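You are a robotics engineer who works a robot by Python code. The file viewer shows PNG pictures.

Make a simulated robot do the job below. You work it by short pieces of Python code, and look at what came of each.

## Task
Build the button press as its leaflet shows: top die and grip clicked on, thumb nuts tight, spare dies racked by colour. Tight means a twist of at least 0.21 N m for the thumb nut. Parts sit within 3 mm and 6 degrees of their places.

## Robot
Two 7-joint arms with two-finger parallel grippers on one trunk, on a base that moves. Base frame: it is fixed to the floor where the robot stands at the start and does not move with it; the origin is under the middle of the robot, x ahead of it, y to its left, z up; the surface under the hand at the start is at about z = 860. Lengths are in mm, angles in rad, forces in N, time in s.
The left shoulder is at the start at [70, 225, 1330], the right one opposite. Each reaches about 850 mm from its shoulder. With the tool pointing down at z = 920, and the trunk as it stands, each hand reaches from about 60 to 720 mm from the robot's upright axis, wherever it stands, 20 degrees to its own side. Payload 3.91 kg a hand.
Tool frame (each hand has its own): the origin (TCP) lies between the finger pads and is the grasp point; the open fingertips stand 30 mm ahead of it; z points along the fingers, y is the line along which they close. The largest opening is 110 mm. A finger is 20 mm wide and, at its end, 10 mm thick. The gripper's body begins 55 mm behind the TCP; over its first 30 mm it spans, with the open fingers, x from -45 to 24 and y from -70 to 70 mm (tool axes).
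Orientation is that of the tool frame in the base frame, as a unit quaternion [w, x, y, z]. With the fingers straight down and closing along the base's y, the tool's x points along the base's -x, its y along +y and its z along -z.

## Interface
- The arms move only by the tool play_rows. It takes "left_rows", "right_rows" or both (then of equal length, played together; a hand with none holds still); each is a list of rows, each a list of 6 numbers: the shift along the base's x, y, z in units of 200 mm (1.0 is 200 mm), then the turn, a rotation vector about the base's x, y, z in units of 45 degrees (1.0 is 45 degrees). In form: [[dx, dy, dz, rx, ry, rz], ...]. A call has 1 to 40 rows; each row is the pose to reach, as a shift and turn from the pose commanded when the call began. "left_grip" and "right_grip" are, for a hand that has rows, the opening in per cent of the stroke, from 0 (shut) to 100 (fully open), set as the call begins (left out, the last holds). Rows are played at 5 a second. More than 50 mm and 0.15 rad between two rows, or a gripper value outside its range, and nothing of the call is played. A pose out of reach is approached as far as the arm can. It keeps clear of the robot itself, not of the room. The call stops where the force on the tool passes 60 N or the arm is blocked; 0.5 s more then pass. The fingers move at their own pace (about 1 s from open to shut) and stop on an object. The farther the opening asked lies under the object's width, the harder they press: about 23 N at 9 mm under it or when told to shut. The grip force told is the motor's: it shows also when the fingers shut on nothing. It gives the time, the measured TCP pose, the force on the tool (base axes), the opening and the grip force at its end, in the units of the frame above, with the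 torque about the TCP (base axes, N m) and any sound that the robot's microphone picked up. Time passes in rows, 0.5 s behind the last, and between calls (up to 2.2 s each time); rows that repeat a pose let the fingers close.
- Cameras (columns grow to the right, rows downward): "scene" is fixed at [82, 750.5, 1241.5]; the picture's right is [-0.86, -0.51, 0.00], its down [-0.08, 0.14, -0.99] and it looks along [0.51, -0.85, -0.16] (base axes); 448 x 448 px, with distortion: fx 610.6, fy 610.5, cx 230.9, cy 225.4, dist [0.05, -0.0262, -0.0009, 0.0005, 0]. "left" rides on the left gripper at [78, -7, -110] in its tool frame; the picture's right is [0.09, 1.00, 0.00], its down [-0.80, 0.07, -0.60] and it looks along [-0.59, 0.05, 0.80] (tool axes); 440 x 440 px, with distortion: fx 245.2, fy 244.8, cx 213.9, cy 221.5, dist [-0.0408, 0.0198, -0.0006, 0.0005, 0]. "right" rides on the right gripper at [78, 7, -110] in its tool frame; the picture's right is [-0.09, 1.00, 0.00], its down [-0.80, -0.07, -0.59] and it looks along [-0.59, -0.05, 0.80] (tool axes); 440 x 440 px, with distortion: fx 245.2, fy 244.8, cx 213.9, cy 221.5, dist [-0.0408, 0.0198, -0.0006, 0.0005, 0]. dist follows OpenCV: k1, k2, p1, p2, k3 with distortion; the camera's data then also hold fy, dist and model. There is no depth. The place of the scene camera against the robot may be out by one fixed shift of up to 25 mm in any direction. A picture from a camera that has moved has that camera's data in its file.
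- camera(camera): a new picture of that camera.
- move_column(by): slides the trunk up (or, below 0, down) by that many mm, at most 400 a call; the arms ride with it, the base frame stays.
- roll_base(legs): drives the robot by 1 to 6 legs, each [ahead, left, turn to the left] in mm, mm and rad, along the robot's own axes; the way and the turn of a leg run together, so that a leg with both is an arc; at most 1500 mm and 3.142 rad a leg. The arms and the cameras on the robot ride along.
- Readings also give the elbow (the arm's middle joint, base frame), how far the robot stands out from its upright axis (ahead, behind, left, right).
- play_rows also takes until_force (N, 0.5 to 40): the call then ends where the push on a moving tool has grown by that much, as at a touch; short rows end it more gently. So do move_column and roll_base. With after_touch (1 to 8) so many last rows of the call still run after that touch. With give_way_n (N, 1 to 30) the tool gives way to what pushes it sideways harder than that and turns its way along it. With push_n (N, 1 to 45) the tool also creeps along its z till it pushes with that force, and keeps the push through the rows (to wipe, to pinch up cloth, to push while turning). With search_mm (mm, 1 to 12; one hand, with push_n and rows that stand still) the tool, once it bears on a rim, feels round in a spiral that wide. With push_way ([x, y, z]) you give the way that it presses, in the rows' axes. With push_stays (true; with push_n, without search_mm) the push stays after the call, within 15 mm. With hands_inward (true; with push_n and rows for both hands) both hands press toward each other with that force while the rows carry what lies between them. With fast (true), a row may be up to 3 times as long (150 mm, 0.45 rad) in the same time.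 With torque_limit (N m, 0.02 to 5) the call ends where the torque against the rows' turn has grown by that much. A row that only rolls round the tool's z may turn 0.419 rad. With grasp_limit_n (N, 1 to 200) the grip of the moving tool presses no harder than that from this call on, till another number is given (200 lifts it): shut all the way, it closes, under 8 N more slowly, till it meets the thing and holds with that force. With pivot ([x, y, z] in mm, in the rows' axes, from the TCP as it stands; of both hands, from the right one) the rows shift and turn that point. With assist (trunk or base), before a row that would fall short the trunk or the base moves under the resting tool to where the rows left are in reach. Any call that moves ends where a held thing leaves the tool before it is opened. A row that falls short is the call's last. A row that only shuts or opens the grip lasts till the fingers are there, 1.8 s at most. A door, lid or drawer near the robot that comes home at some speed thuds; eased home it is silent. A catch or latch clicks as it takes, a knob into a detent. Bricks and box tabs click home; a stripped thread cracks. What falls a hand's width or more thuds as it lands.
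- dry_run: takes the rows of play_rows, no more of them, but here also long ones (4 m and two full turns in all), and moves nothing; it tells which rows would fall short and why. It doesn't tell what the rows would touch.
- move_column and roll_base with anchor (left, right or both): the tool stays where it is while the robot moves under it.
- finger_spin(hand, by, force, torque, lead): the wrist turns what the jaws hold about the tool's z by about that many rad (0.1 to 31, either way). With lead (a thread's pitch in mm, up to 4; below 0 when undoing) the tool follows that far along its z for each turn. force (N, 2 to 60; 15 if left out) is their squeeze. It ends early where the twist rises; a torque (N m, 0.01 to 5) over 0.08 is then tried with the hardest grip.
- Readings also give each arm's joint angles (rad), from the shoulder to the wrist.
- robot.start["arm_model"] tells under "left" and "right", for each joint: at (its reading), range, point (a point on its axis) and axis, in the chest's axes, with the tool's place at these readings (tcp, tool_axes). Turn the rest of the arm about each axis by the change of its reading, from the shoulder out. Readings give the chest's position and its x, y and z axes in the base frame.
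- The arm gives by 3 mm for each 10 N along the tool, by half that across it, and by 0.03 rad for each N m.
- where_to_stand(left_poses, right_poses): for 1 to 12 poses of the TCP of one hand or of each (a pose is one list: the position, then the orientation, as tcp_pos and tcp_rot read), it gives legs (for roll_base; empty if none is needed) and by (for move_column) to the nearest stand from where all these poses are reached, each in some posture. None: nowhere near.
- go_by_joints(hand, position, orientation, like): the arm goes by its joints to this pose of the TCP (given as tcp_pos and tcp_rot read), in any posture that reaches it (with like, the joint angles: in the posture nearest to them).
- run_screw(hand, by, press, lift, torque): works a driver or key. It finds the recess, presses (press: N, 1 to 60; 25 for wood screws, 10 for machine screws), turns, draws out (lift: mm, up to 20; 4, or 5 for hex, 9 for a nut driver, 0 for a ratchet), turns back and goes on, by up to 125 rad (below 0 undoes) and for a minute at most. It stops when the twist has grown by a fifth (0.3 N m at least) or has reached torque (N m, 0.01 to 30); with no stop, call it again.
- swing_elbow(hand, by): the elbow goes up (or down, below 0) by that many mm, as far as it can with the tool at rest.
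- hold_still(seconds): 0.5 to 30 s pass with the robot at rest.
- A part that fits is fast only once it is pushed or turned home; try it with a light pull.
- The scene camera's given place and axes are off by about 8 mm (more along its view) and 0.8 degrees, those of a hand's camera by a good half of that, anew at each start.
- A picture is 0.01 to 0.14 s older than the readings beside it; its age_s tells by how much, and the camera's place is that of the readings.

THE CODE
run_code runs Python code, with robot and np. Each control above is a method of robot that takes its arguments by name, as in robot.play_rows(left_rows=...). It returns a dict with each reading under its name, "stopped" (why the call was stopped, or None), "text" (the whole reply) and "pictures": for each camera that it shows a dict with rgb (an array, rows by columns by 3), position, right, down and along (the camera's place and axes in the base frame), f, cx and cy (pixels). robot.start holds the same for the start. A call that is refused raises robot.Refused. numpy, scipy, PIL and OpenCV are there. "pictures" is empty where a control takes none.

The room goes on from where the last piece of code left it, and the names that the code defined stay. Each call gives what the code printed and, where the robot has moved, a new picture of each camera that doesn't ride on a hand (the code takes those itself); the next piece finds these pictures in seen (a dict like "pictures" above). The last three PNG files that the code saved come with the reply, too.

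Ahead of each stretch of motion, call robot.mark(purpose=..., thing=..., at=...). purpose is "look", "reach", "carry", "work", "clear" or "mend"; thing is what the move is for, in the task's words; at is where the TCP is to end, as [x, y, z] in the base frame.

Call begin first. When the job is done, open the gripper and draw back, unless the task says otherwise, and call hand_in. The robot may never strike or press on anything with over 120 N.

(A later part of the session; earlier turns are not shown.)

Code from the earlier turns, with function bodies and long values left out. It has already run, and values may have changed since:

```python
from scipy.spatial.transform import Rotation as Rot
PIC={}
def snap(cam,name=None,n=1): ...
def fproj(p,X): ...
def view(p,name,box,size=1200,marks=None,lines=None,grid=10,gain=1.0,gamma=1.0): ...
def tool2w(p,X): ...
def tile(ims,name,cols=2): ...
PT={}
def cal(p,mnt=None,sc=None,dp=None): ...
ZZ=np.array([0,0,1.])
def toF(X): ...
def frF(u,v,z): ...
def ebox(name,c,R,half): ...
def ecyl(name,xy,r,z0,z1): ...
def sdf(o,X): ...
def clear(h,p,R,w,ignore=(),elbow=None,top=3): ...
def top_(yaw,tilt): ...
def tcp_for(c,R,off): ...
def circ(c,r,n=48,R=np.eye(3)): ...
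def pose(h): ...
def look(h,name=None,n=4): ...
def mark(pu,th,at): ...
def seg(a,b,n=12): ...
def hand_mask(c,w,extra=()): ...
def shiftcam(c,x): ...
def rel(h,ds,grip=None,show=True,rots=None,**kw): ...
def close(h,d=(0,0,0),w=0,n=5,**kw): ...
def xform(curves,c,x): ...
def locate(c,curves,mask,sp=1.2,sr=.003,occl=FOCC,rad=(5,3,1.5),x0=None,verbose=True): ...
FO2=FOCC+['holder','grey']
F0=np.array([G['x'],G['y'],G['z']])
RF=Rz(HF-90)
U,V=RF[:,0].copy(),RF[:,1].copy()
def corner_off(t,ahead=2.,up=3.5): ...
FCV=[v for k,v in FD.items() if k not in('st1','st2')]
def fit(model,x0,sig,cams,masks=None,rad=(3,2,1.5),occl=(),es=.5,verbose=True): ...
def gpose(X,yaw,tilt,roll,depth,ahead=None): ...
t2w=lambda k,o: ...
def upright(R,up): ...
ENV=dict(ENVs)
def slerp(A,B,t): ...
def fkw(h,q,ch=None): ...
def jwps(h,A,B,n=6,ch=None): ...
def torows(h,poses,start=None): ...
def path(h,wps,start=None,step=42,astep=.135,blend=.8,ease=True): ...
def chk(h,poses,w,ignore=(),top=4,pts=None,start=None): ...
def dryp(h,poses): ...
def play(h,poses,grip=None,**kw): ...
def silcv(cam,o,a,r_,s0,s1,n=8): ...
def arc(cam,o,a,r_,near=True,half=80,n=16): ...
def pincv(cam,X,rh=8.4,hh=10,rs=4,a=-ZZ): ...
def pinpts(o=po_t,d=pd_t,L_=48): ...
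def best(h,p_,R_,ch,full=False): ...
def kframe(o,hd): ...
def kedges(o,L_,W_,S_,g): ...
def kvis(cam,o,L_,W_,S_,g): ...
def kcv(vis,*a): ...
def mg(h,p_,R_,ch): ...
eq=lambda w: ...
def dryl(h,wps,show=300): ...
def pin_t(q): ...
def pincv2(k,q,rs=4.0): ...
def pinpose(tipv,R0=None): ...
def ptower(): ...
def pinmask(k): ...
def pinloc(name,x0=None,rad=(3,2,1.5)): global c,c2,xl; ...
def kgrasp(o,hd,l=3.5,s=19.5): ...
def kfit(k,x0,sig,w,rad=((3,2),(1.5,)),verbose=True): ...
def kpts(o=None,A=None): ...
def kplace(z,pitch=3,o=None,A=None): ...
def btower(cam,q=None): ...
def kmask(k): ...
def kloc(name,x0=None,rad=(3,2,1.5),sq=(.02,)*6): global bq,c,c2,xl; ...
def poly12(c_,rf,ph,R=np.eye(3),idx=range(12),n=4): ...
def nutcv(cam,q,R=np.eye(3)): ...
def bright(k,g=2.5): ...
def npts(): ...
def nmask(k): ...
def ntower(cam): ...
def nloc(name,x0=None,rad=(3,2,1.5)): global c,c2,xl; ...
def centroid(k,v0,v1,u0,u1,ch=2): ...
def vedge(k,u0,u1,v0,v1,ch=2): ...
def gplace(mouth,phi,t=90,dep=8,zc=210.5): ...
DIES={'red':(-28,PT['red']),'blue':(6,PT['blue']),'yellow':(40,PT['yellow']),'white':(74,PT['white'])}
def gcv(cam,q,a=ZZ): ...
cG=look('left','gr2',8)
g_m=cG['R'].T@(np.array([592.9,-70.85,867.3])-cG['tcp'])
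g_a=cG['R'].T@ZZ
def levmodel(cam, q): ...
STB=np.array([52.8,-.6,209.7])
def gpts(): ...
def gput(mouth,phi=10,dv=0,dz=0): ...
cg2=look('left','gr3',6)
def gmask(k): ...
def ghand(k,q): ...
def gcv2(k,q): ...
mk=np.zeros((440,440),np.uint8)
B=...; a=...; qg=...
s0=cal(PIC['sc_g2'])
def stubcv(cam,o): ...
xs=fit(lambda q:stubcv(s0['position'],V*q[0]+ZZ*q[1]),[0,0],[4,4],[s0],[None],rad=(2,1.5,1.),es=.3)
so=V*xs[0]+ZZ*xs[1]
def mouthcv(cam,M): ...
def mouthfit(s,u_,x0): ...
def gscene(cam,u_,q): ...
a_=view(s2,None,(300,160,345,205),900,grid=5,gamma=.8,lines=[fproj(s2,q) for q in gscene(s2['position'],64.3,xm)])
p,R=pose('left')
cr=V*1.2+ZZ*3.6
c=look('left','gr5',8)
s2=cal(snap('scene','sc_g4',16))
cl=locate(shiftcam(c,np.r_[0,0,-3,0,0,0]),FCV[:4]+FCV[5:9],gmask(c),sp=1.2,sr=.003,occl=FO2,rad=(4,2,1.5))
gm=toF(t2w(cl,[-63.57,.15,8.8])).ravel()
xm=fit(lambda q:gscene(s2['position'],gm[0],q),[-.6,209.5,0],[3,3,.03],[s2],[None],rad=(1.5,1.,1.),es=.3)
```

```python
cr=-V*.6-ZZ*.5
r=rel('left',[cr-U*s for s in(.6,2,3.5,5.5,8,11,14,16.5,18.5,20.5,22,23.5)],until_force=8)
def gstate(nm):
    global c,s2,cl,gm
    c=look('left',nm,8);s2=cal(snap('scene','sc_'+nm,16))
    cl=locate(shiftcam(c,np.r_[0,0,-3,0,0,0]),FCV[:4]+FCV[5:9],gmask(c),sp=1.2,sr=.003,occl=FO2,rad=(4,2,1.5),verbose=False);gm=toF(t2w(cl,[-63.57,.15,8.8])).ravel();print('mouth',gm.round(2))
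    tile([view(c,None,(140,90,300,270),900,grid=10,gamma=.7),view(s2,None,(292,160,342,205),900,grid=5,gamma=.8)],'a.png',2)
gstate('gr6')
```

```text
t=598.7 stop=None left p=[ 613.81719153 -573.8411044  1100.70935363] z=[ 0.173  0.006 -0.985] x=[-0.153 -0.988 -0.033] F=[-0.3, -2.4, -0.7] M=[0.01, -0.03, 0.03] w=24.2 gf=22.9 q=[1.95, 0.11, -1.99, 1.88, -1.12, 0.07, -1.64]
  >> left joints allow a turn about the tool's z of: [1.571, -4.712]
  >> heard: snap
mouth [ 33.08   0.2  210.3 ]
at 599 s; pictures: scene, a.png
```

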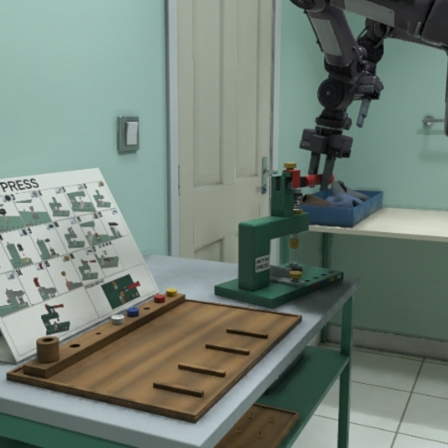

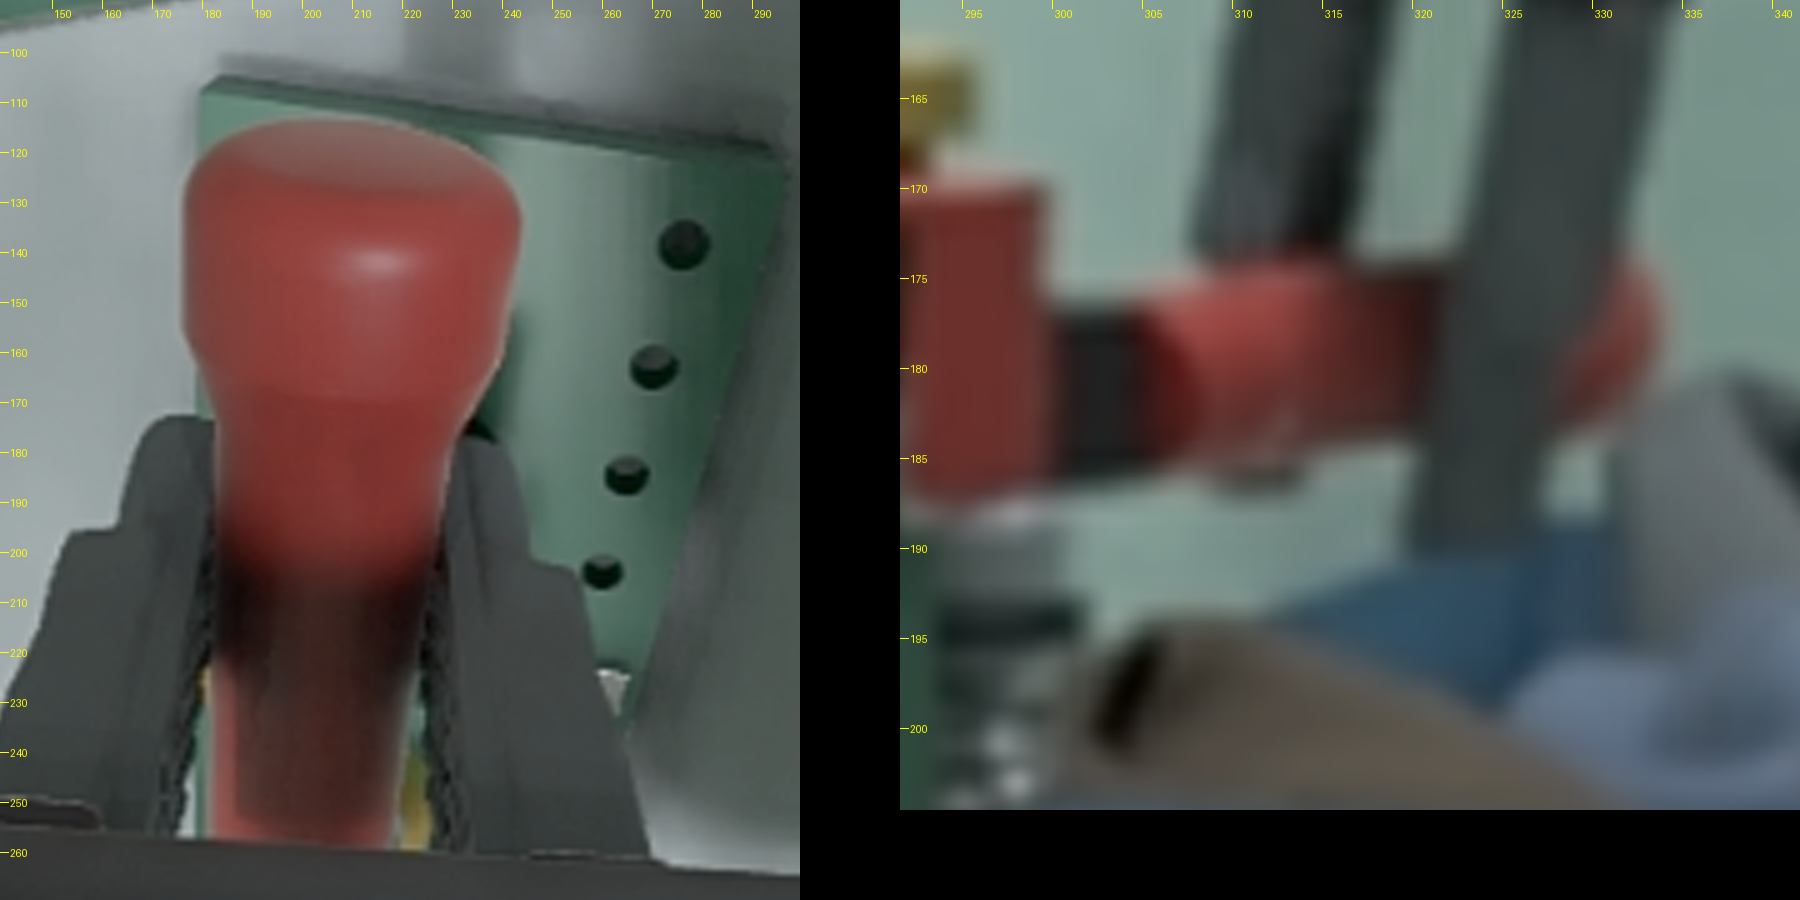

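```python
r=rel('left',[-U*s for s in(.6,1.2,1.8,2.4,3.0)],until_force=7)
print(np.array(r['left_ft_force'])@U,toF(pose('left')[0]))
r=rel('left',[U*s for s in np.arange(1,9)*.35]+[U*2.8]*2)
print(np.array(r['left_ft_force'])@U,r.get('left_mean force'),toF(pose('left')[0]))
```

```text
t=599.9 stop=None left p=[ 612.41821609 -572.70794274 1101.97136032] z=[ 0.173  0.006 -0.985] x=[-0.151 -0.988 -0.032] F=[-1.4, -7.9, 0.6] M=[0.13, 0.0, 0.07] w=24.2 gf=23.5 q=[1.95, 0.12, -1.99, 1.88, -1.12, 0.07, -1.64]
  >> left joints allow a turn about the tool's z of: [1.571, -4.712]
8.022069464948547 [ 94.77803177  -2.50829274 220.34122135]
t=602.0 stop=None left p=[ 613.09138257 -573.24579134 1100.59912171] z=[ 0.173  0.008 -0.985] x=[-0.151 -0.988 -0.035] F=[-0.5, -2.6, 0.5] M=[0.11, -0.01, 0.03] w=24.2 gf=22.7 q=[1.95, 0.11, -1.99, 1.88, -1.13, 0.07, -1.64]
  >> left joints allow a turn about the tool's z of: [1.571, -4.712]
2.646404446952201 [-0.69, -3.06, 0.08] [ 95.20218967  -1.75827655 218.96898274]
at 602 s; pictures: scene
```

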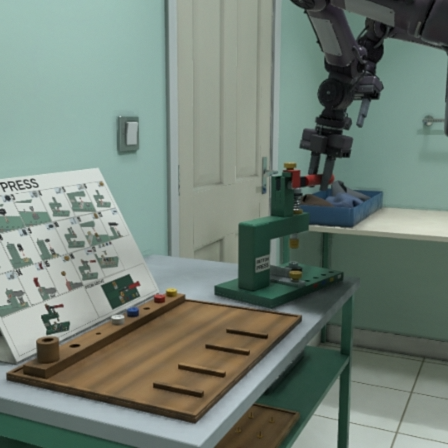

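```python
r=rel('left',[U*s for s in np.arange(1,9)*.45]+[U*3.6]*2)
print(np.array(r['left_mean force'])@U,toF(pose('left')[0]))
```

```text
t=604.1 stop=None left p=[ 612.75520709 -575.48550525 1100.75701111] z=[ 0.176  0.008 -0.984] x=[-0.156 -0.987 -0.037] F=[-0.9, 0.2, 0.4] M=[0.13, 0.0, 0.11] w=24.2 gf=22.8 q=[1.95, 0.1, -1.99, 1.87, -1.13, 0.07, -1.64]
  >> left joints allow a turn about the tool's z of: [1.571, -4.712]
-1.350493564601407 [ 97.46686906  -1.73461938 219.12687214]
at 604 s; pictures: scene
```

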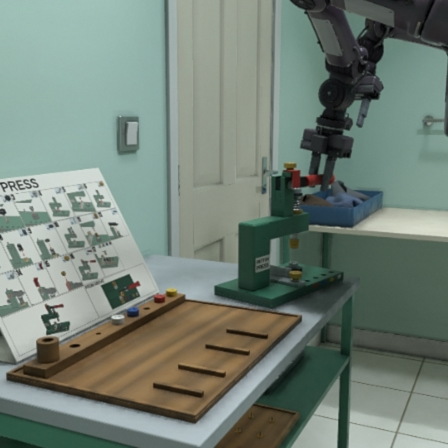

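```python
r=rel('left',[U*.4,U*.8,U*.8,U*.8,U*.8])
print(np.array(r['left_mean force'])@U,toF(pose('left')[0]))
```

```text
t=605.2 stop=None left p=[ 612.75481323 -575.58236718 1100.87875143] z=[ 0.176  0.008 -0.984] x=[-0.156 -0.987 -0.036] F=[-0.4, 1.0, -0.3] M=[0.12, 0.03, 0.1] w=24.2 gf=22.9 q=[1.95, 0.1, -1.99, 1.87, -1.13, 0.07, -1.64]
  >> left joints allow a turn about the tool's z of: [1.571, -4.712]
-1.1687092439981313 [ 97.56256508  -1.71963079 219.24861246]
at 605 s; pictures: scene
```

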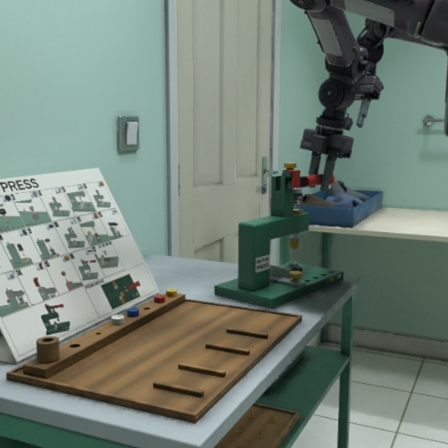

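```python
r=rel('left',[U*.45,U*.9,U*.9,U*.9,U*.9])
print(np.array(r['left_mean force'])@U,toF(pose('left')[0]))
```

```text
t=606.3 stop=None left p=[ 613.00542266 -575.87709898 1100.97920273] z=[ 0.176  0.006 -0.984] x=[-0.155 -0.987 -0.034] F=[0.6, 4.1, -0.7] M=[0.08, 0.01, 0.12] w=24.2 gf=23.3 q=[1.95, 0.09, -1.99, 1.87, -1.13, 0.07, -1.64]
  >> left joints allow a turn about the tool's z of: [1.571, -4.712]
-3.817049042449054 [ 97.81377314  -1.42540905 219.34906375]
at 606 s; pictures: scene
```

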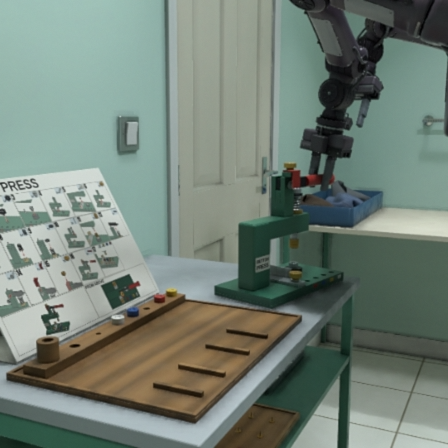

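```python
p,R=pose('left');mark('clear','grip',p+ZZ*50)
r=rel('left',[-U*1.5,-U*3.2,-U*3.6,-U*3.6])
r=rel('left',[(0,0,0)]*4,grip=44)
gstate('gr7')
ebox('gripP',frF(88,-.3,209.7),RF,[55,15.5,15.5])
for k in('nutF','fence','fenceup','wF'): o=ENV[k];print(k,toF(o[1]).round(1),o[2] if o[0]=='c' else '',o[3])
prev=None
for k,(u_,X) in DIES.items():
    for tl in(35,45):
        out=[]
        for hd in(-39,-9,10,21,36,50):
            p_,R_=gpose(frF(u_,-53.8,12),hd,tl,180,7);a=clear('left',p_,R_,28,('base','table'),top=1)[0];b=clear('left',p_+ZZ*45,R_,28,('base','table'),top=1)[0]
            out.append((hd,a[0],a[2],b[0],mg('left',p_,R_,None)))
        print(k,tl,out)
    ecyl('r_'+k,frF(u_,-53.8,0),11,F0[2],F0[2]+12)
for k in DIES: ENV.pop('r_'+k)
```

```text
t=607.3 stop=None left p=[ 612.4896912  -573.95083339 1100.01843815] z=[ 0.177  0.005 -0.984] x=[-0.156 -0.987 -0.033] F=[-0.7, -0.9, -1.3] M=[-0.01, 0.04, 0.1] w=24.2 gf=23.0 q=[1.95, 0.11, -1.99, 1.88, -1.12, 0.07, -1.64]
  >> left joints allow a turn about the tool's z of: [1.571, -4.712]
t=608.6 stop=None left p=[ 613.35802046 -573.99178547 1101.52298593] z=[ 0.176  0.006 -0.984] x=[-0.156 -0.987 -0.034] F=[-0.3, -0.2, 0.1] M=[0.04, 0.02, -0.02] w=44.2 gf=0.0 q=[1.95, 0.11, -1.99, 1.88, -1.12, 0.07, -1.64]
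  >> left joints allow a turn about the tool's z of: [1.571, -4.712]
mouth [ 33.14   0.21 210.93]
nutF [-74.9 -54.   19.3] 13.5 7.300000000000011
fence [-74.4   0.    3.5]  [15.  70.   3.5]
fenceup [-61.4   0.   18. ]  [ 2. 34. 11.]
wF [-74.7 -54.    9.2] 9 2.25
red 35 [(-39, -0.9, 'nutF', 9.4, 0.5), (-9, 7.0, 'nutF', 19.7, 0.45), (10, 7.2, 'nutF', 22.7, 0.51), (21, 7.0, 'nutF', 23.5, 0.52), (36, 10.1, 'nutF', 12.0, 0.37), (50, 2.7, 'arm', -1.3, 0.27)]
red 45 [(-39, -1.8, 'nutF', 25.6, 0.5), (-9, 7.4, 'fence', 25.4, 0.49), (10, 7.8, 'nutF', 27.4, 0.32), (21, 8.4, 'nutF', 25.1, 0.03), (36, 12.2, 'nutF', 24.3, 0.31), (50, 16.5, 'fence', 11.7, 0.17)]
blue 35 [(-39, -1.0, 'r_red', 22.7, 0.49), (-9, -0.9, 'r_red', 32.6, 0.47), (10, -0.1, 'r_red', 30.9, 0.56), (21, 2.2, 'r_red', 27.6, 0.36), (36, 4.8, 'r_red', 21.8, 0.36), (50, 8.1, 'r_red', 15.6, 0.22)]
blue 45 [(-39, -1.8, 'r_red', 24.7, 0.5), (-9, -1.0, 'r_red', 34.6, 0.51), (10, 1.5, 'r_red', 32.9, 0.45), (21, 3.9, 'r_red', 29.6, 0.24), (36, 8.0, 'r_red', 23.7, 0.26), (50, 10.8, 'holder', 19.6, 0.13)]
yellow 35 [(-39, -1.0, 'r_blue', 26.6, 0.5), (-9, -0.9, 'r_blue', 34.8, 0.51), (10, -0.1, 'r_blue', 38.5, 0.58), (21, 2.2, 'r_blue', 37.3, 0.19), (36, 4.8, 'r_blue', 35.6, 0.31), (50, 8.1, 'r_blue', 26.4, 0.19)]
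yellow 45 [(-39, -1.8, 'r_blue', 30.6, 0.5), (-9, -1.0, 'r_blue', 36.7, 0.55), (10, 1.5, 'r_blue', 38.7, 0.4), (21, 3.9, 'r_blue', 39.8, 0.37), (36, 8.0, 'r_blue', 42.1, 0.22), (50, 11.5, 'r_blue', 41.5, 0.1)]
white 35 [(-39, -1.0, 'r_yellow', 26.8, 0.51), (-9, -0.9, 'r_yellow', 38.0, 0.55), (10, -0.1, 'r_yellow', 38.5, 0.54), (21, 2.2, 'r_yellow', 37.3, 0.1), (36, 4.8, 'r_yellow', 35.6, 0.26), (50, 8.1, 'r_yellow', 26.5, 0.16)]
white 45 [(-39, -1.8, 'r_yellow', 37.0, 0.51), (-9, -1.0, 'r_yellow', 38.0, 0.52), (10, 1.5, 'r_yellow', 38.7, 0.03), (21, 3.9, 'r_yellow', 39.8, 0.33), (36, 8.0, 'r_yellow', 42.1, 0.18), (50, 11.5, 'r_yellow', 44.5, 0.07)]
at 609 s; pictures: scene, a.png
```

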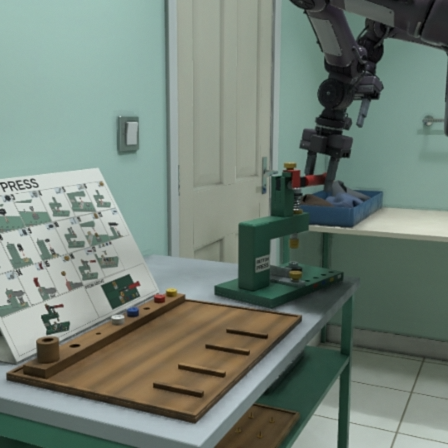

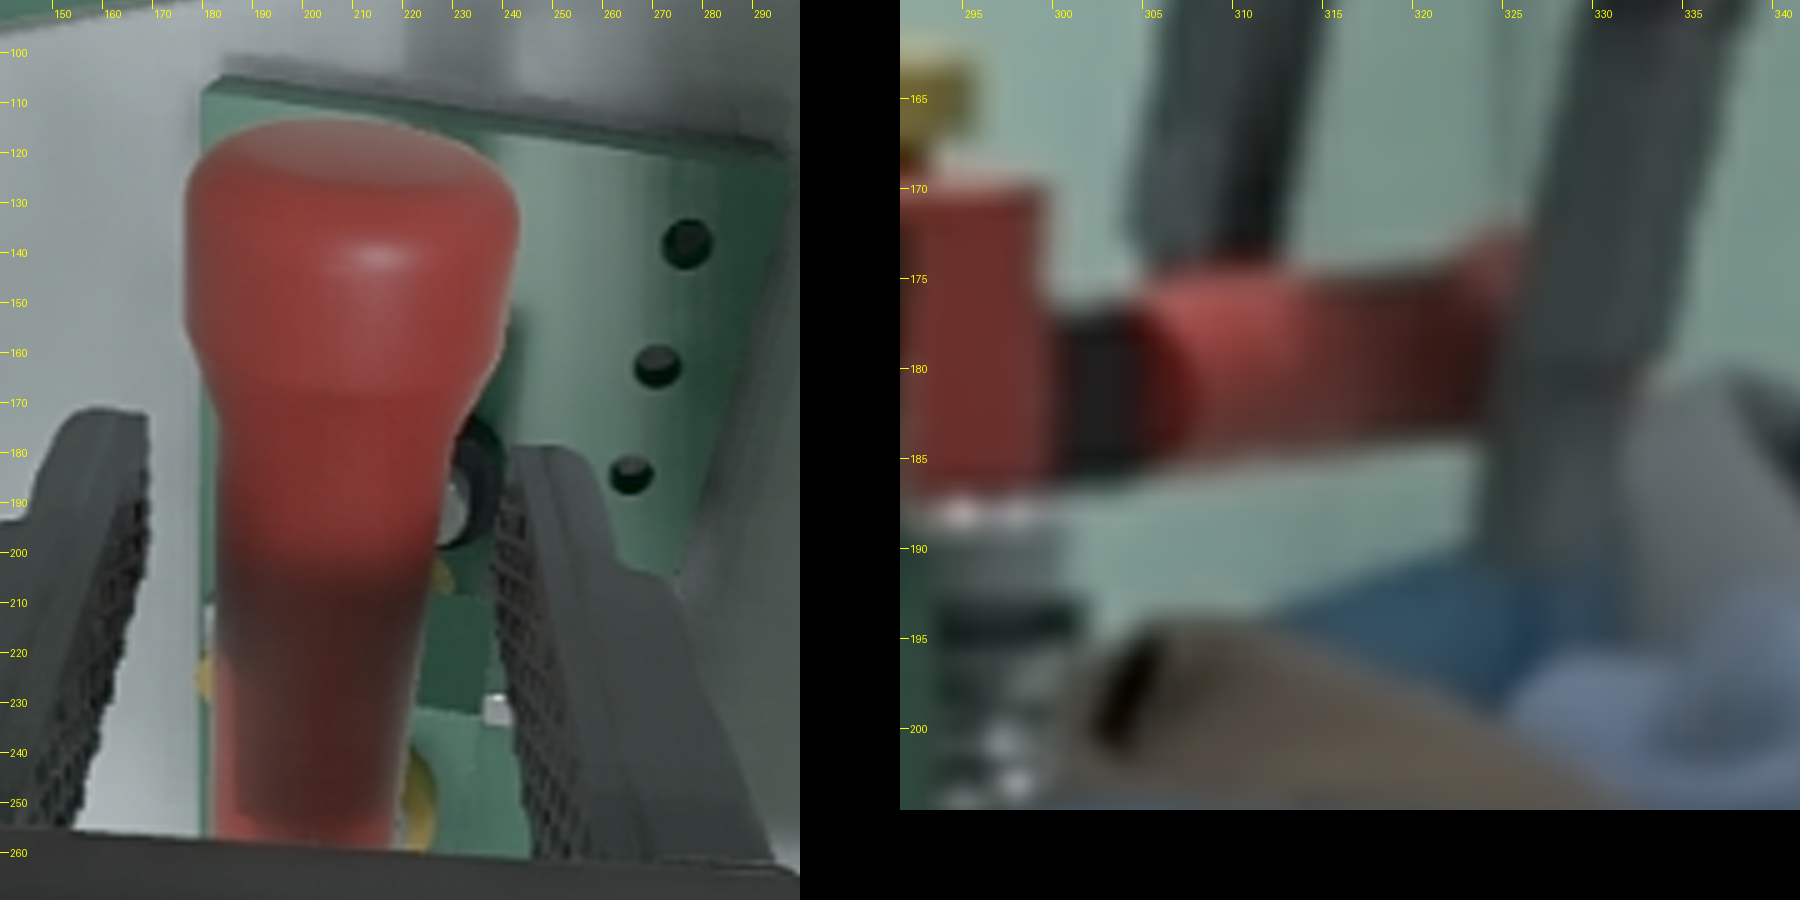

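```python
for k,(u_,X) in DIES.items():
    for tl,ah in((35,3),(42,3)):
        out=[]
        for hd in((-9,5) if k=='red' else (-70,-62,-54,36)):
            p_,R_=gpose(frF(u_,-53.8,12),hd,tl,180,7,ah);a=clear('left',p_,R_,28,('base','table'),top=2);b=clear('left',p_+ZZ*40,R_,28,('base','table'),top=1)[0]
            print(k,tl,hd,a,b,best('left',p_,R_,None))
    ecyl('r_'+k,frF(u_,-53.8,0),11,F0[2],F0[2]+12)
for k in DIES: ENV.pop('r_'+k)
for k,(u_,X) in DIES.items():
    print(k,[(hd,best('left',*gpose(X,hd,38,180,7,3),None)) for hd in(-10,10,25)])
```

```text
red 35 -9 [(6.2, 'finger', 'nutF'), (7.4, 'finger', 'fence')] (17.6, 'cam', 'keepL') -20..-10 20..110 m0.45 [0.1, -1.0, -2.4]
red 35 5 [(7.7, 'finger', 'fence'), (8.0, 'finger', 'nutF')] (20.1, 'cam', 'keepL') -20..-10 20..130 m0.50 [0.6, -1.1, -2.4]
red 42 -9 [(7.2, 'finger', 'nutF'), (7.4, 'finger', 'fence')] (20.7, 'finger', 'nutF') -20..-20 20..100 m0.47 [0.5, -0.9, -2.1]
red 42 5 [(8.0, 'finger', 'nutF'), (8.1, 'finger', 'fence')] (22.1, 'finger', 'nutF') -20..-20 20..130 m0.53 [0.9, -1.0, -2.4]
blue 35 -70 [(-0.2, 'body', 'arm'), (7.0, 'finger', 'holder')] (-3.8, 'body', 'arm') 20..120 m0.62 [-0.5, -0.2, -2.3]
blue 35 -62 [(6.3, 'body', 'arm'), (6.7, 'finger', 'holder')] (3.0, 'body', 'arm') 10..120 m0.59 [-0.7, -0.4, -2.4]
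blue 35 -54 [(4.2, 'finger', 'r_red'), (7.4, 'finger', 'holder')] (10.3, 'body', 'arm') 10..120 m0.56 [-0.7, -0.5, -2.4]
blue 35 36 [(3.7, 'finger', 'r_red'), (10.5, 'finger', 'holder')] (21.4, 'finger', 'tdieP') 40..60 130..140 m0.36 [0.1, -1.6, -1.2]
blue 42 -70 [(6.1, 'body', 'arm'), (7.1, 'finger', 'r_red')] (1.4, 'body', 'arm') 30..120 m0.63 [-0.3, -0.0, -2.3]
blue 42 -62 [(5.1, 'finger', 'r_red'), (7.9, 'finger', 'holder')] (9.4, 'body', 'arm') 30..120 m0.59 [-0.4, -0.2, -2.4]
blue 42 -54 [(2.9, 'finger', 'r_red'), (8.9, 'finger', 'holder')] (17.9, 'body', 'arm') -20..-20 20..110 m0.55 [-0.4, -0.3, -2.4]
blue 42 36 [(5.6, 'finger', 'r_red'), (12.2, 'finger', 'holder')] (22.1, 'finger', 'tdieP') 40..70 140..140 m0.30 [0.2, -1.7, -1.2]
yellow 35 -70 [(-0.2, 'body', 'arm'), (8.9, 'finger', 'r_blue')] (-3.8, 'body', 'arm') 10..120 m0.62 [-0.6, -0.3, -2.3]
yellow 35 -62 [(6.3, 'body', 'arm'), (6.9, 'finger', 'r_blue')] (3.0, 'body', 'arm') 10..120 m0.58 [-0.6, -0.4, -2.3]
yellow 35 -54 [(4.2, 'finger', 'r_blue'), (13.1, 'body', 'arm')] (10.3, 'body', 'arm') -20..-20 10..110 m0.55 [-0.7, -0.6, -2.4]
yellow 35 36 [(3.7, 'finger', 'r_blue'), (31.6, 'finger', 'r_red')] (34.1, 'cam', 'gripP') 30..60 130..140 m0.31 [0.3, -1.7, -1.4]
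yellow 42 -70 [(6.1, 'body', 'arm'), (7.1, 'finger', 'r_blue')] (1.4, 'body', 'arm') 30..120 m0.63 [-0.3, -0.1, -2.3]
yellow 42 -62 [(5.1, 'finger', 'r_blue'), (13.8, 'body', 'arm')] (9.4, 'body', 'arm') -20..-20 20..110 m0.58 [-0.3, -0.3, -2.3]
yellow 42 -54 [(2.9, 'finger', 'r_blue'), (21.2, 'body', 'arm')] (17.9, 'body', 'arm') -20..-20 20..110 m0.54 [-0.3, -0.4, -2.4]
yellow 42 36 [(5.6, 'finger', 'r_blue'), (33.1, 'finger', 'r_red')] (36.7, 'finger', 'r_blue') 40..70 m0.25 [-0.3, -1.8, -0.8]
white 35 -70 [(-0.2, 'body', 'arm'), (8.9, 'finger', 'r_yellow')] (-0.1, 'body', 'arm') 10..120 m0.63 [-0.7, -0.4, -2.3]
white 35 -62 [(6.3, 'body', 'arm'), (6.9, 'finger', 'r_yellow')] (3.0, 'body', 'arm') -20..-20 10..120 m0.59 [-0.6, -0.5, -2.3]
white 35 -54 [(4.2, 'finger', 'r_yellow'), (13.1, 'body', 'arm')] (10.3, 'body', 'arm') -20..-20 10..110 m0.56 [-0.6, -0.7, -2.4]
white 35 36 [(3.7, 'finger', 'r_yellow'), (31.6, 'finger', 'r_blue')] (34.1, 'cam', 'gripP') 30..60 130..130 m0.27 [-0.4, -1.7, -0.9]
white 42 -70 [(6.1, 'body', 'arm'), (7.1, 'finger', 'r_yellow')] (1.4, 'body', 'arm') 20..120 m0.63 [-0.4, -0.2, -2.3]
white 42 -62 [(5.1, 'finger', 'r_yellow'), (13.8, 'body', 'arm')] (9.4, 'body', 'arm') -20..-20 20..110 m0.59 [-0.4, -0.4, -2.4]
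white 42 -54 [(2.9, 'finger', 'r_yellow'), (21.2, 'body', 'arm')] (17.9, 'body', 'arm') -20..-20 20..110 m0.55 [-0.3, -0.5, -2.4]
white 42 36 [(5.6, 'finger', 'r_yellow'), (33.1, 'finger', 'r_blue')] (36.7, 'finger', 'r_yellow') 30..70 m0.22 [-0.1, -1.8, -0.9]
red [(-10, '-20..-10 20..130 m1.08 [-0.4, -0.1, -1.8]'), (10, '-20..-10 10..130 m1.10 [-0.3, -0.4, -1.5]'), (25, '-20..-10 10..130 m1.09 [-0.4, -0.8, -1.9]')]
blue [(-10, '-20..0 40..140 m1.06 [-0.4, 0.2, -1.8]'), (10, '-20..-10 20..130 m1.09 [-0.4, -0.2, -1.6]'), (25, '-20..-10 10..140 m1.08 [-0.4, -0.4, -1.4]')]
yellow [(-10, '-20..-10 20..130 m1.11 [-0.4, -0.2, -1.7]'), (10, '-20..-10 10..130 m1.05 [-0.4, -0.6, -1.7]'), (25, '-20..-10 10..130 m1.05 [-0.4, -0.8, -1.6]')]
white [(-10, '-20..10 50..140 m0.88 [-0.4, 0.3, -2.0]'), (10, '-20..-10 20..140 m1.08 [-0.3, -0.1, -1.6]'), (25, '-20..-10 20..140 m1.07 [-0.4, -0.3, -1.4]')]
at 609 s; pictures: none, as the robot has not moved
```

```python
DT=42
def dpose(X,hd): return gpose(X,hd,DT,180,7,1)
def diehover(X,hd,h=26):
    p_,R_=dpose(X,hd);return p_+ZZ*h,R_
p,R=pose('left');dh,Rd_=diehover(PT['red'],-20)
wd=[(p+ZZ*62,R),([650,-480,1200],slerp(R,Rd_,.15)),([700,-320,1160],slerp(R,Rd_,.5)),([735,-185,1030],slerp(R,Rd_,.9)),(dh+ZZ*32,Rd_)]
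P1=[(p+ZZ*8,R),(p+ZZ*26,R)]
PD=P1+path('left',wd,start=P1[-1],blend=.7)+[(dh+ZZ*12,Rd_),(dh,Rd_)]
chk('left',PD[2:],40,start=PD[1],top=5)
def dcv(X,R=np.eye(3)): return [circ(X,10.9,40,R),circ(X,5.28,20,R)]
def diefit(nm,X0,w,sz=.3,rad=(5,3,1.5)):
    k=look('left',nm,8);X=fit(lambda q:dcv(q),X0,[3,3,sz],[k],[hand_mask(k,w)],rad=rad);return k,X
if dryp('left',PD):
    mark('reach','red spare die',dh-ZZ*26);r=play('left',PD,grip=36)
    c,X=diefit('d_red1',PT['red']+ZZ*1.5,36)
    X2=fit(lambda q:dcv(q),X,[3,3,3],[c],[hand_mask(c,36)],rad=(2,1.5))
    view(c,'a.png',(110,110,310,270),1000,grid=20,gamma=.8,lines=[fproj(c,q) for q in dcv(X)])
```

```text
17 clear [(0.0, 'finger', 'gripP', [613.0, -574.0, 1134.0]), (15.9, 'finger', 'nutT', [666.0, -430.0, 1187.0]), (21.0, 'finger', 'red', [749.0, -145.0, 941.0]), (23.1, 'finger', 'yellow', [749.0, -145.0, 941.0]), (24.3, 'finger', 'st3', [666.0, -430.0, 1187.0])]
every row is in reach
t=613.4 stop=None left p=[ 749.04575918 -144.22518705  939.60758527] z=[ 0.631 -0.228 -0.741] x=[ 0.698 -0.251  0.671] F=[0.4, 0.1, 1.2] M=[0.0, 0.02, 0.01] w=35.8 gf=0.1 q=[1.38, 1.11, -2.17, 1.36, -0.06, 0.13, -1.62]
  >> left joints allow a turn about the tool's z of: [1.571, -5.061]
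fit n 62 med 0.66 x [ 760.628 -148.904  894.842] sd [0.198 0.191 0.298]
fit n 62 med 0.31 x [ 761.659 -149.323  887.465] sd [0.302 0.198 1.773]
at 613 s; pictures: scene, a.png
```

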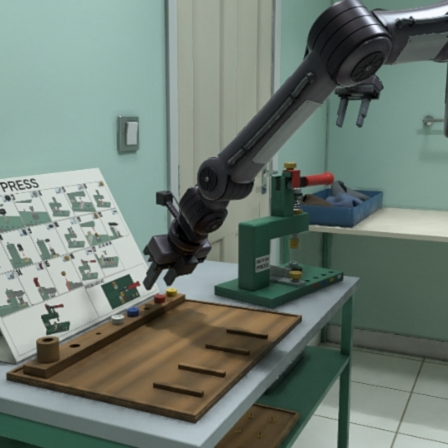

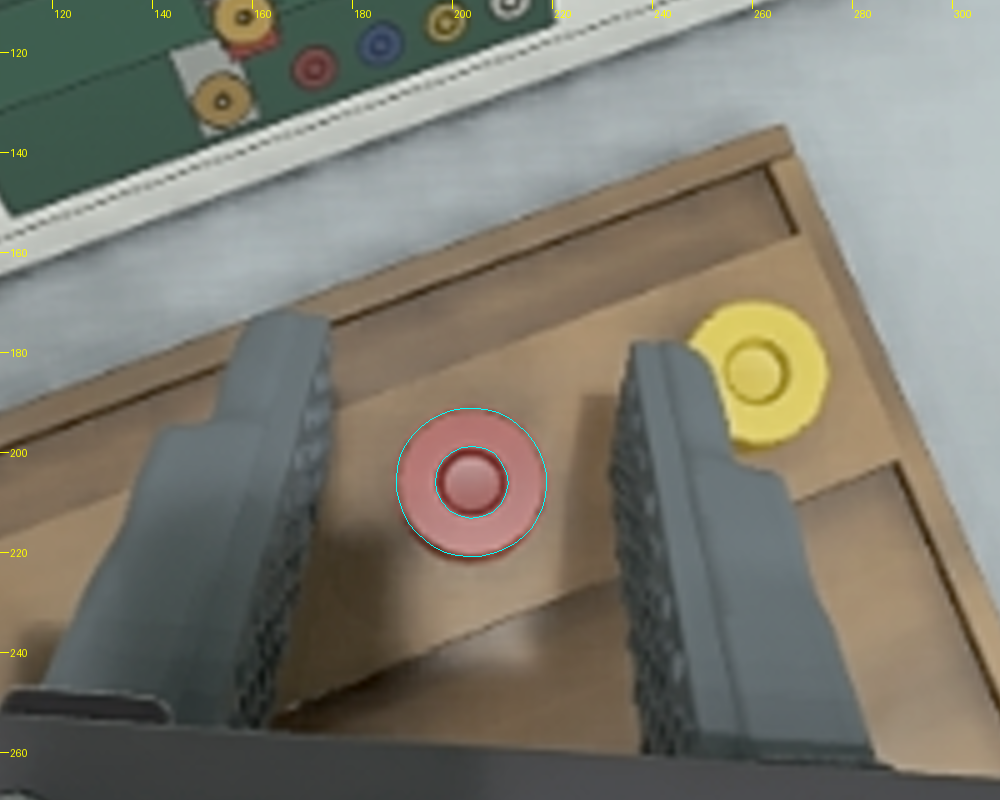

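```python
s3=cal(snap('scene','sc_g8',16))
def dcv(X,R=np.eye(3),r1=10.6,r2=4.95): return [circ(X,r1,40,R),circ(X,r2,20,R)]
def railfit(k,names,w,x0=None):
    f=lambda q:xform([z for n in names for z in dcv(PT[n],r1=q[6],r2=q[7])],k,q[:6])
    q=fit(f,np.r_[np.zeros(6) if x0 is None else x0,10.6,4.95],[2.5]*3+[.003]*3+[.4,.4],[k],[hand_mask(k,w)],rad=(4,2,1.5));return q
q=railfit(c,['red','yellow'],36)
tile([view(cal(PIC['sc_gr7']),None,(280,155,345,205),900,grid=5,gamma=.8),view(s3,None,(280,155,345,205),900,grid=5,gamma=.8)],'a.png',2)
```

```text
fit n 82 med 0.16 x [ 1.608 -0.441 -1.398  0.    -0.    -0.001 10.265  5.095] sd [0.247 0.221 1.087 0.003 0.003 0.003 0.141 0.158]
at 613 s; pictures: a.png
```

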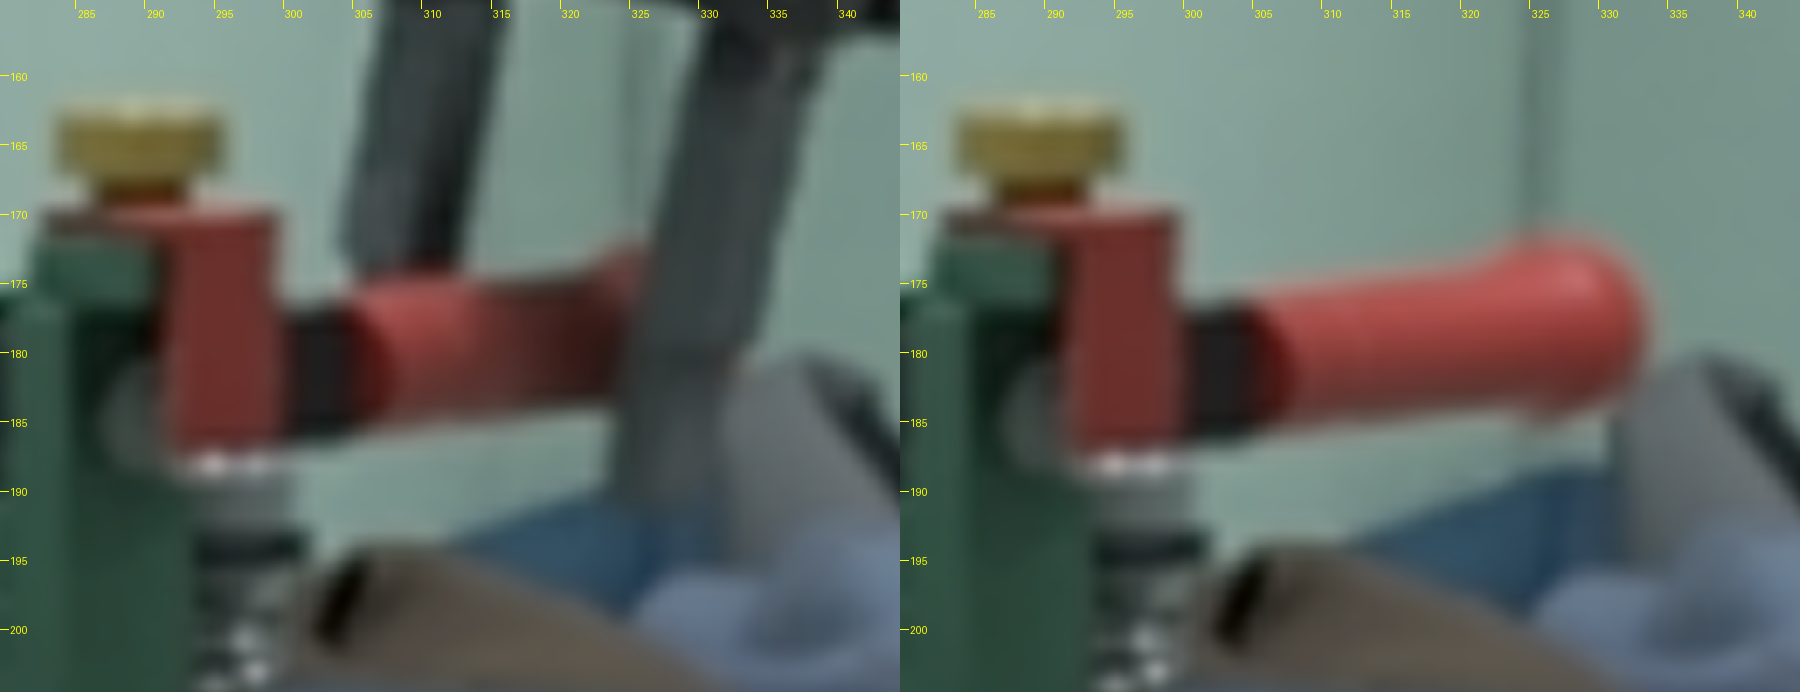

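```python
def dcv(X,R=np.eye(3),r1=10.3,r2=5.1): return [circ(X,r1,40,R),circ(X,r2,20,R)]
def diedown(name,k,X,hd):
    p,R=pose('left');tg,R_=dpose(X,hd);tg=tg+(p-k['tcp']);d=tg-p
    r=play('left',[(p+d*[1,1,0]*min(1,t*2)+d*[0,0,1]*t,R_) for t in(.25,.6,.88,1,1)],grip=30)
    k2,X2=diefit('d_'+name+'2',X,30,.5,(4,2,1.5));o=k2['R'].T@(X2-k2['tcp']);print('in tool',o.round(2),'want',corner_off(DT,1,7).round(2));return k2,X2,o
Xr=PT['red']-q[:3]
c,X,o=diedown('red',c,Xr,-20)
if abs(o[1])<2 and np.linalg.norm(o-corner_off(DT,1,7))<3:
    r=close('left',c['R'][:,1]*o[1],0,5)
    c,X=diefit('d_red3',X,21,.3,(3,2,1.5));do_t=c['R'].T@(X-c['tcp']);du_t=c['R'].T@ZZ;print(do_t)
view(c,'a.png',(150,130,260,240),800,grid=20,gamma=.8,lines=[fproj(c,z) for z in dcv(X)])
def dpts():
    e=np.cross(du_t,[0,1,0]);t=np.linspace(0,2*np.pi,12,endpoint=False)
    return np.array([do_t-du_t*s+r_*(np.cos(a)*e+np.sin(a)*np.array([0,1.,0])) for s,r_ in[(0,11),(12,11),(21,6)] for a in t])
def dput(u_,hd,z):
    R_=upright(top_(hd,DT),du_t);return tcp_for(frF(u_,-53.8,z),R_,do_t),R_
ENV.pop('red',None)
p,R=pose('left');rh,Rr=dput(-28,-12,40)
wr=[(p+ZZ*50+[-10,0,0],R),([640,-215,985],slerp(R,Rr,.4)),([555,-330,985],slerp(R,Rr,.8)),(rh+ZZ*25-V*18-U*10,Rr),(rh+ZZ*14,Rr)]
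P1=[(p+ZZ*5,R),(p+ZZ*18,R)]
PD=P1+path('left',wr,start=P1[-1],blend=.7)+[(rh+ZZ*5,Rr),(rh,Rr)]
chk('left',PD[2:],22,start=PD[1],top=6,pts=dpts());dryp('left',PD+[(rh-ZZ*28,Rr)])
```

```text
t=614.5 stop=None left p=[ 747.49884106 -143.4070017   918.23740602] z=[ 0.628 -0.234 -0.742] x=[ 0.696 -0.257  0.67 ] F=[-0.1, -0.5, -1.0] M=[-0.02, -0.03, 0.0] w=30.2 gf=0.2 q=[1.31, 1.06, -2.17, 1.3, -0.0, 0.15, -1.62]
  >> left joints allow a turn about the tool's z of: [1.571, -6.283]
fit n 62 med 0.13 x [ 761.577 -149.241  894.933] sd [0.146 0.128 0.473]
in tool [-4.66  0.28 27.38] want [-4.57  0.   25.47]
t=616.1 stop=None left p=[ 748.81542272 -145.07201919  916.70611458] z=[ 0.627 -0.234 -0.743] x=[ 0.697 -0.257  0.669] F=[0.4, 0.2, -0.2] M=[0.0, 0.04, 0.04] w=20.6 gf=22.8 q=[1.31, 1.06, -2.17, 1.3, -0.0, 0.14, -1.62]
  >> left joints allow a turn about the tool's z of: [1.571, -6.283]
fit n 42 med 0.1 x [ 761.987 -150.187  894.92 ] sd [0.14  0.171 0.296]
[-4.11021248 -0.17350713 25.30643632]
14 clear [(13.9, 'finger', 'nutF', [568.0, -441.0, 943.0]), (14.1, 'finger', 'column', [607.0, -260.0, 985.0]), (16.7, 'held', 'rail', [747.0, -145.0, 941.0]), (19.0, 'held', 'base', [568.0, -441.0, 943.0]), (19.4, 'finger', 'fenceup', [568.0, -441.0, 943.0]), (19.9, 'finger', 'arm', [607.0, -260.0, 985.0])]
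every row is in reach
at 616 s; pictures: scene, a.png
```

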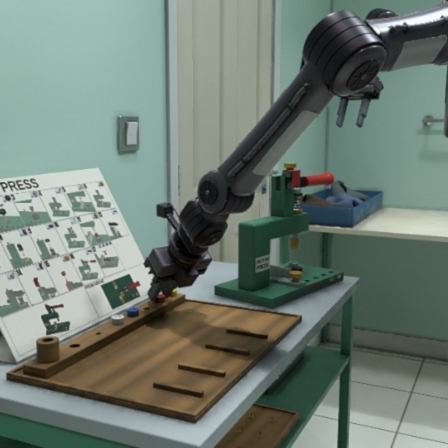

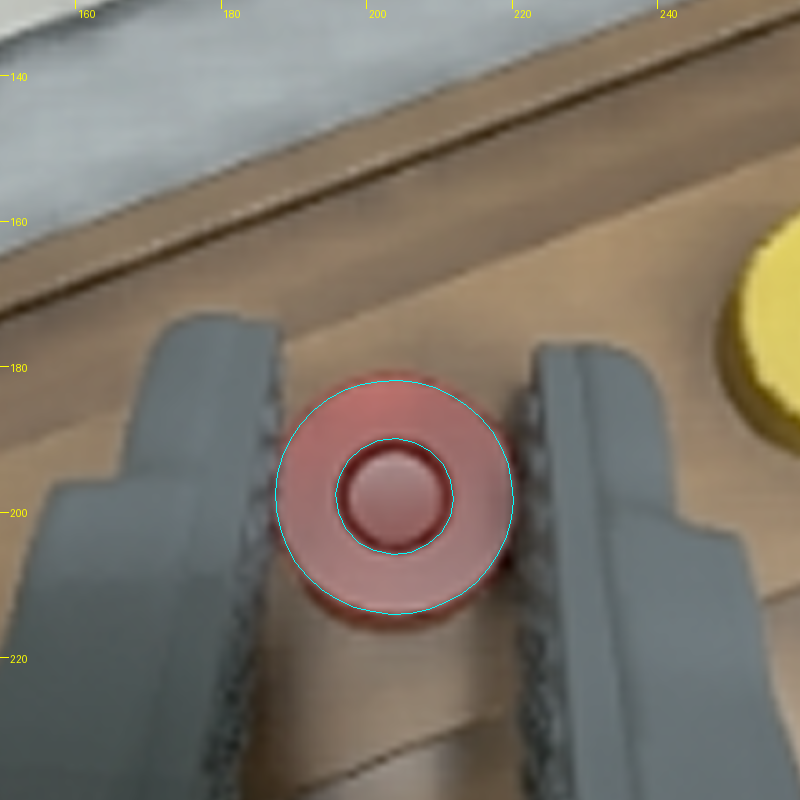

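```python
def dcarry(name,u_,hd,via=([612,-205,985],[535,-320,985])):
    global rh,Rr
    p,R=pose('left');rh,Rr=dput(u_,hd,40);hv=np.array([np.cos(np.radians(hd)),np.sin(np.radians(hd)),0])
    wr=[(p+ZZ*50+[-10,0,0],R),(via[0],slerp(R,Rr,.4)),(via[1],slerp(R,Rr,.8)),(rh+ZZ*27-V*26-U*10,Rr),(rh+ZZ*14-V*3,Rr)]
    P1=[(p+ZZ*5,R),(p+ZZ*18,R)]
    PD=P1+path('left',wr,start=P1[-1],blend=.7)+[(rh+ZZ*5,Rr),(rh,Rr)]
    return PD
def minclear(poses,w,pts=None,start=None,ignore=()):
    best=(99,);prev=start or pose('left')
    for p_,R_ in poses:
        for t in (1/3,2/3,1):
            pp_=prev[0]+(p_-prev[0])*t;RR=slerp(prev[1],R_,t);L_=clear('left',pp_,RR,w,ignore,top=1)
            if pts is not None: L_+=[(round(float(sdf(o,pp_+pts@RR.T).min()),1),'held',n) for n,o in ENV.items() if n not in ignore]
            best=min(best,min(L_)+(pp_.round().tolist(),))
        prev=(p_,R_)
    print('least clearance',best);return best[0]
RK={}
def rackcv():
    cv=[FCV[i] for i,n in enumerate(DIES) if n not in RK]+[FCV[5],FCV[7]]
    for n,X in RK.items(): cv+=dcv(X)
    return cv
def rloc(nm,w=20.6,x0=None,held=True):
    global c,cl,xr
    c=look('left',nm,8);m=hand_mask(c,w,[tool2w(c,dpts())] if held else [])
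    xr=fit(lambda q:xform(rackcv(),c,q),xr if x0 is None else x0,[2]*3+[.004]*3,[c],[m],occl=FO2,rad=(4,2,1.5));cl=shiftcam(c,xr)
    Rt=c['R']@np.c_[np.cross([0,1,0],du_t),[0,1,0],du_t];X=fit(lambda q:dcv(t2w(c,do_t)+Rt@q,Rt),np.zeros(3),[1,1,.2],[c],[hand_mask(c,w)],rad=(2,1.5),verbose=False)
    top=toF(t2w(cl,do_t+c['R'].T@Rt@X)).ravel();ax=RF.T@cl['R']@du_t;bot=top-ax*21;print('die top',top.round(2),'stub end',bot.round(2),'slip',X.round(2));return top,bot
PD=dcarry('red',-28,-12)
if minclear(PD[2:],22,dpts(),PD[1])>10 and dryp('left',PD+[(rh-ZZ*28,Rr)]):
    mark('carry','red spare die',rh-ZZ*28);r=play('left',PD)
    top,bot=rloc('r_red1',x0=np.r_[0,0,-1.5,0,0,0])
    view(c,'a.png',(80,80,380,280),1300,grid=20,gamma=.7,lines=[fproj(cl,z) for z in rackcv()])
```

```text
least clearance (13.9, 'finger', 'nutF', [568.0, -441.0, 943.0])
every row is in reach
t=620.3 stop=None left p=[ 565.36431836 -440.40847705  943.25773753] z=[ 0.655 -0.137 -0.743] x=[ 0.727 -0.15   0.67 ] F=[-0.3, -0.1, -0.4] M=[-0.03, 0.03, 0.02] w=20.6 gf=22.9 q=[0.95, 0.94, -2.07, 2.14, 0.4, -0.96, -1.87]
  >> left joints allow a turn about the tool's z of: [1.571, -6.283]
fit n 87 med 0.15 x [ 1.086 -1.084 -1.015 -0.001 -0.    -0.002] sd [0.255 0.547 1.07  0.004 0.004 0.001]
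die top [-27.03 -54.78  38.79] stub end [-27.02 -54.76  17.79] slip [-0.18  0.02  0.  ]
at 620 s; pictures: scene, a.png
```

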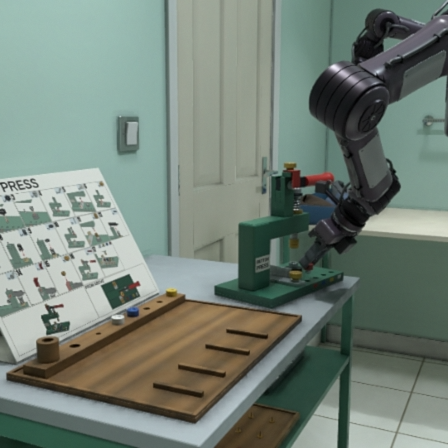

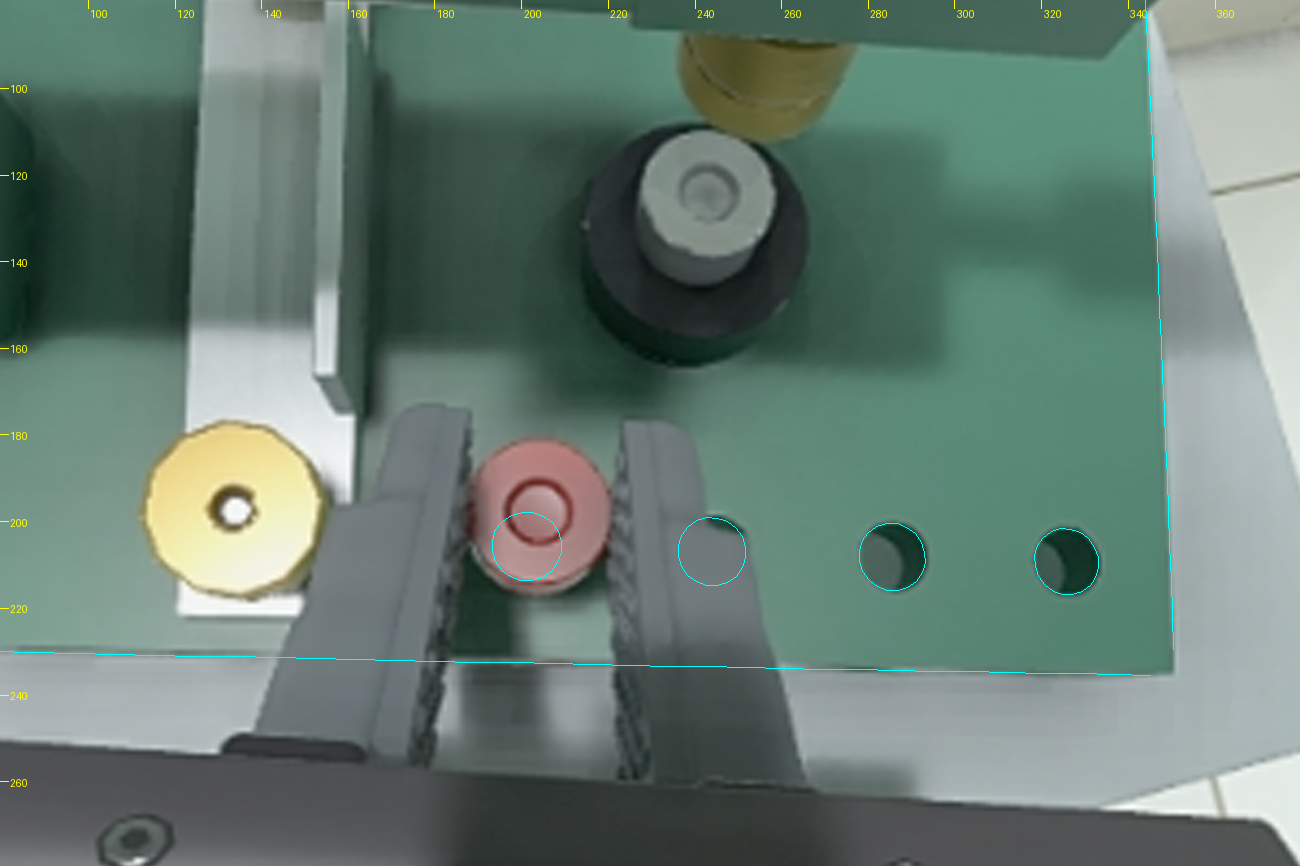

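```python
HOL={n:toF(FCV[i][:-1].mean(0)).ravel() for i,n in enumerate(DIES)};print(HOL)
def dnear(name,bot):
    e=HOL[name]+[0,0,3.2]-bot;cr=U*e[0]+V*e[1];dz=e[2]
    r=rel('left',[cr*.8+ZZ*dz*.25,cr+ZZ*dz*.62,cr+ZZ*dz*.9,cr+ZZ*dz,cr+ZZ*dz]);return rloc('r_'+name+'2')
def dseat(name,bot):
    e=HOL[name]-bot;cr=U*e[0]+V*e[1];D=bot[2]+9
    r=rel('left',[cr-ZZ*z for z in np.r_[.6,2,3.5,np.arange(5.5,D+4.1,2)]],until_force=4);return rloc('r_'+name+'3')
top,bot=dnear('red',bot)
```

```text
{'red': array([-28.0855456 , -53.76976904,  -0.        ]), 'blue': array([  5.97120711, -53.76976904,  -0.        ]), 'yellow': array([ 40.02795982, -53.76976904,  -0.        ]), 'white': array([ 74.08471253, -53.76976904,  -0.        ])}
t=621.4 stop=None left p=[ 568.22764727 -438.91099364  929.06487545] z=[ 0.654 -0.138 -0.744] x=[ 0.728 -0.152  0.669] F=[-0.5, 0.0, -0.4] M=[0.03, 0.03, -0.03] w=20.6 gf=22.6 q=[0.94, 0.92, -2.08, 2.09, 0.41, -0.94, -1.86]
  >> left joints allow a turn about the tool's z of: [1.571, -6.283]
fit n 88 med 0.13 x [ 0.061 -1.564 -0.699 -0.002 -0.     0.   ] sd [0.209 0.509 0.99  0.004 0.003 0.001]
die top [-28.2  -52.74  24.96] stub end [-28.17 -52.76   3.96] slip [-0.14  0.02  0.  ]
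at 621 s; pictures: scene
```

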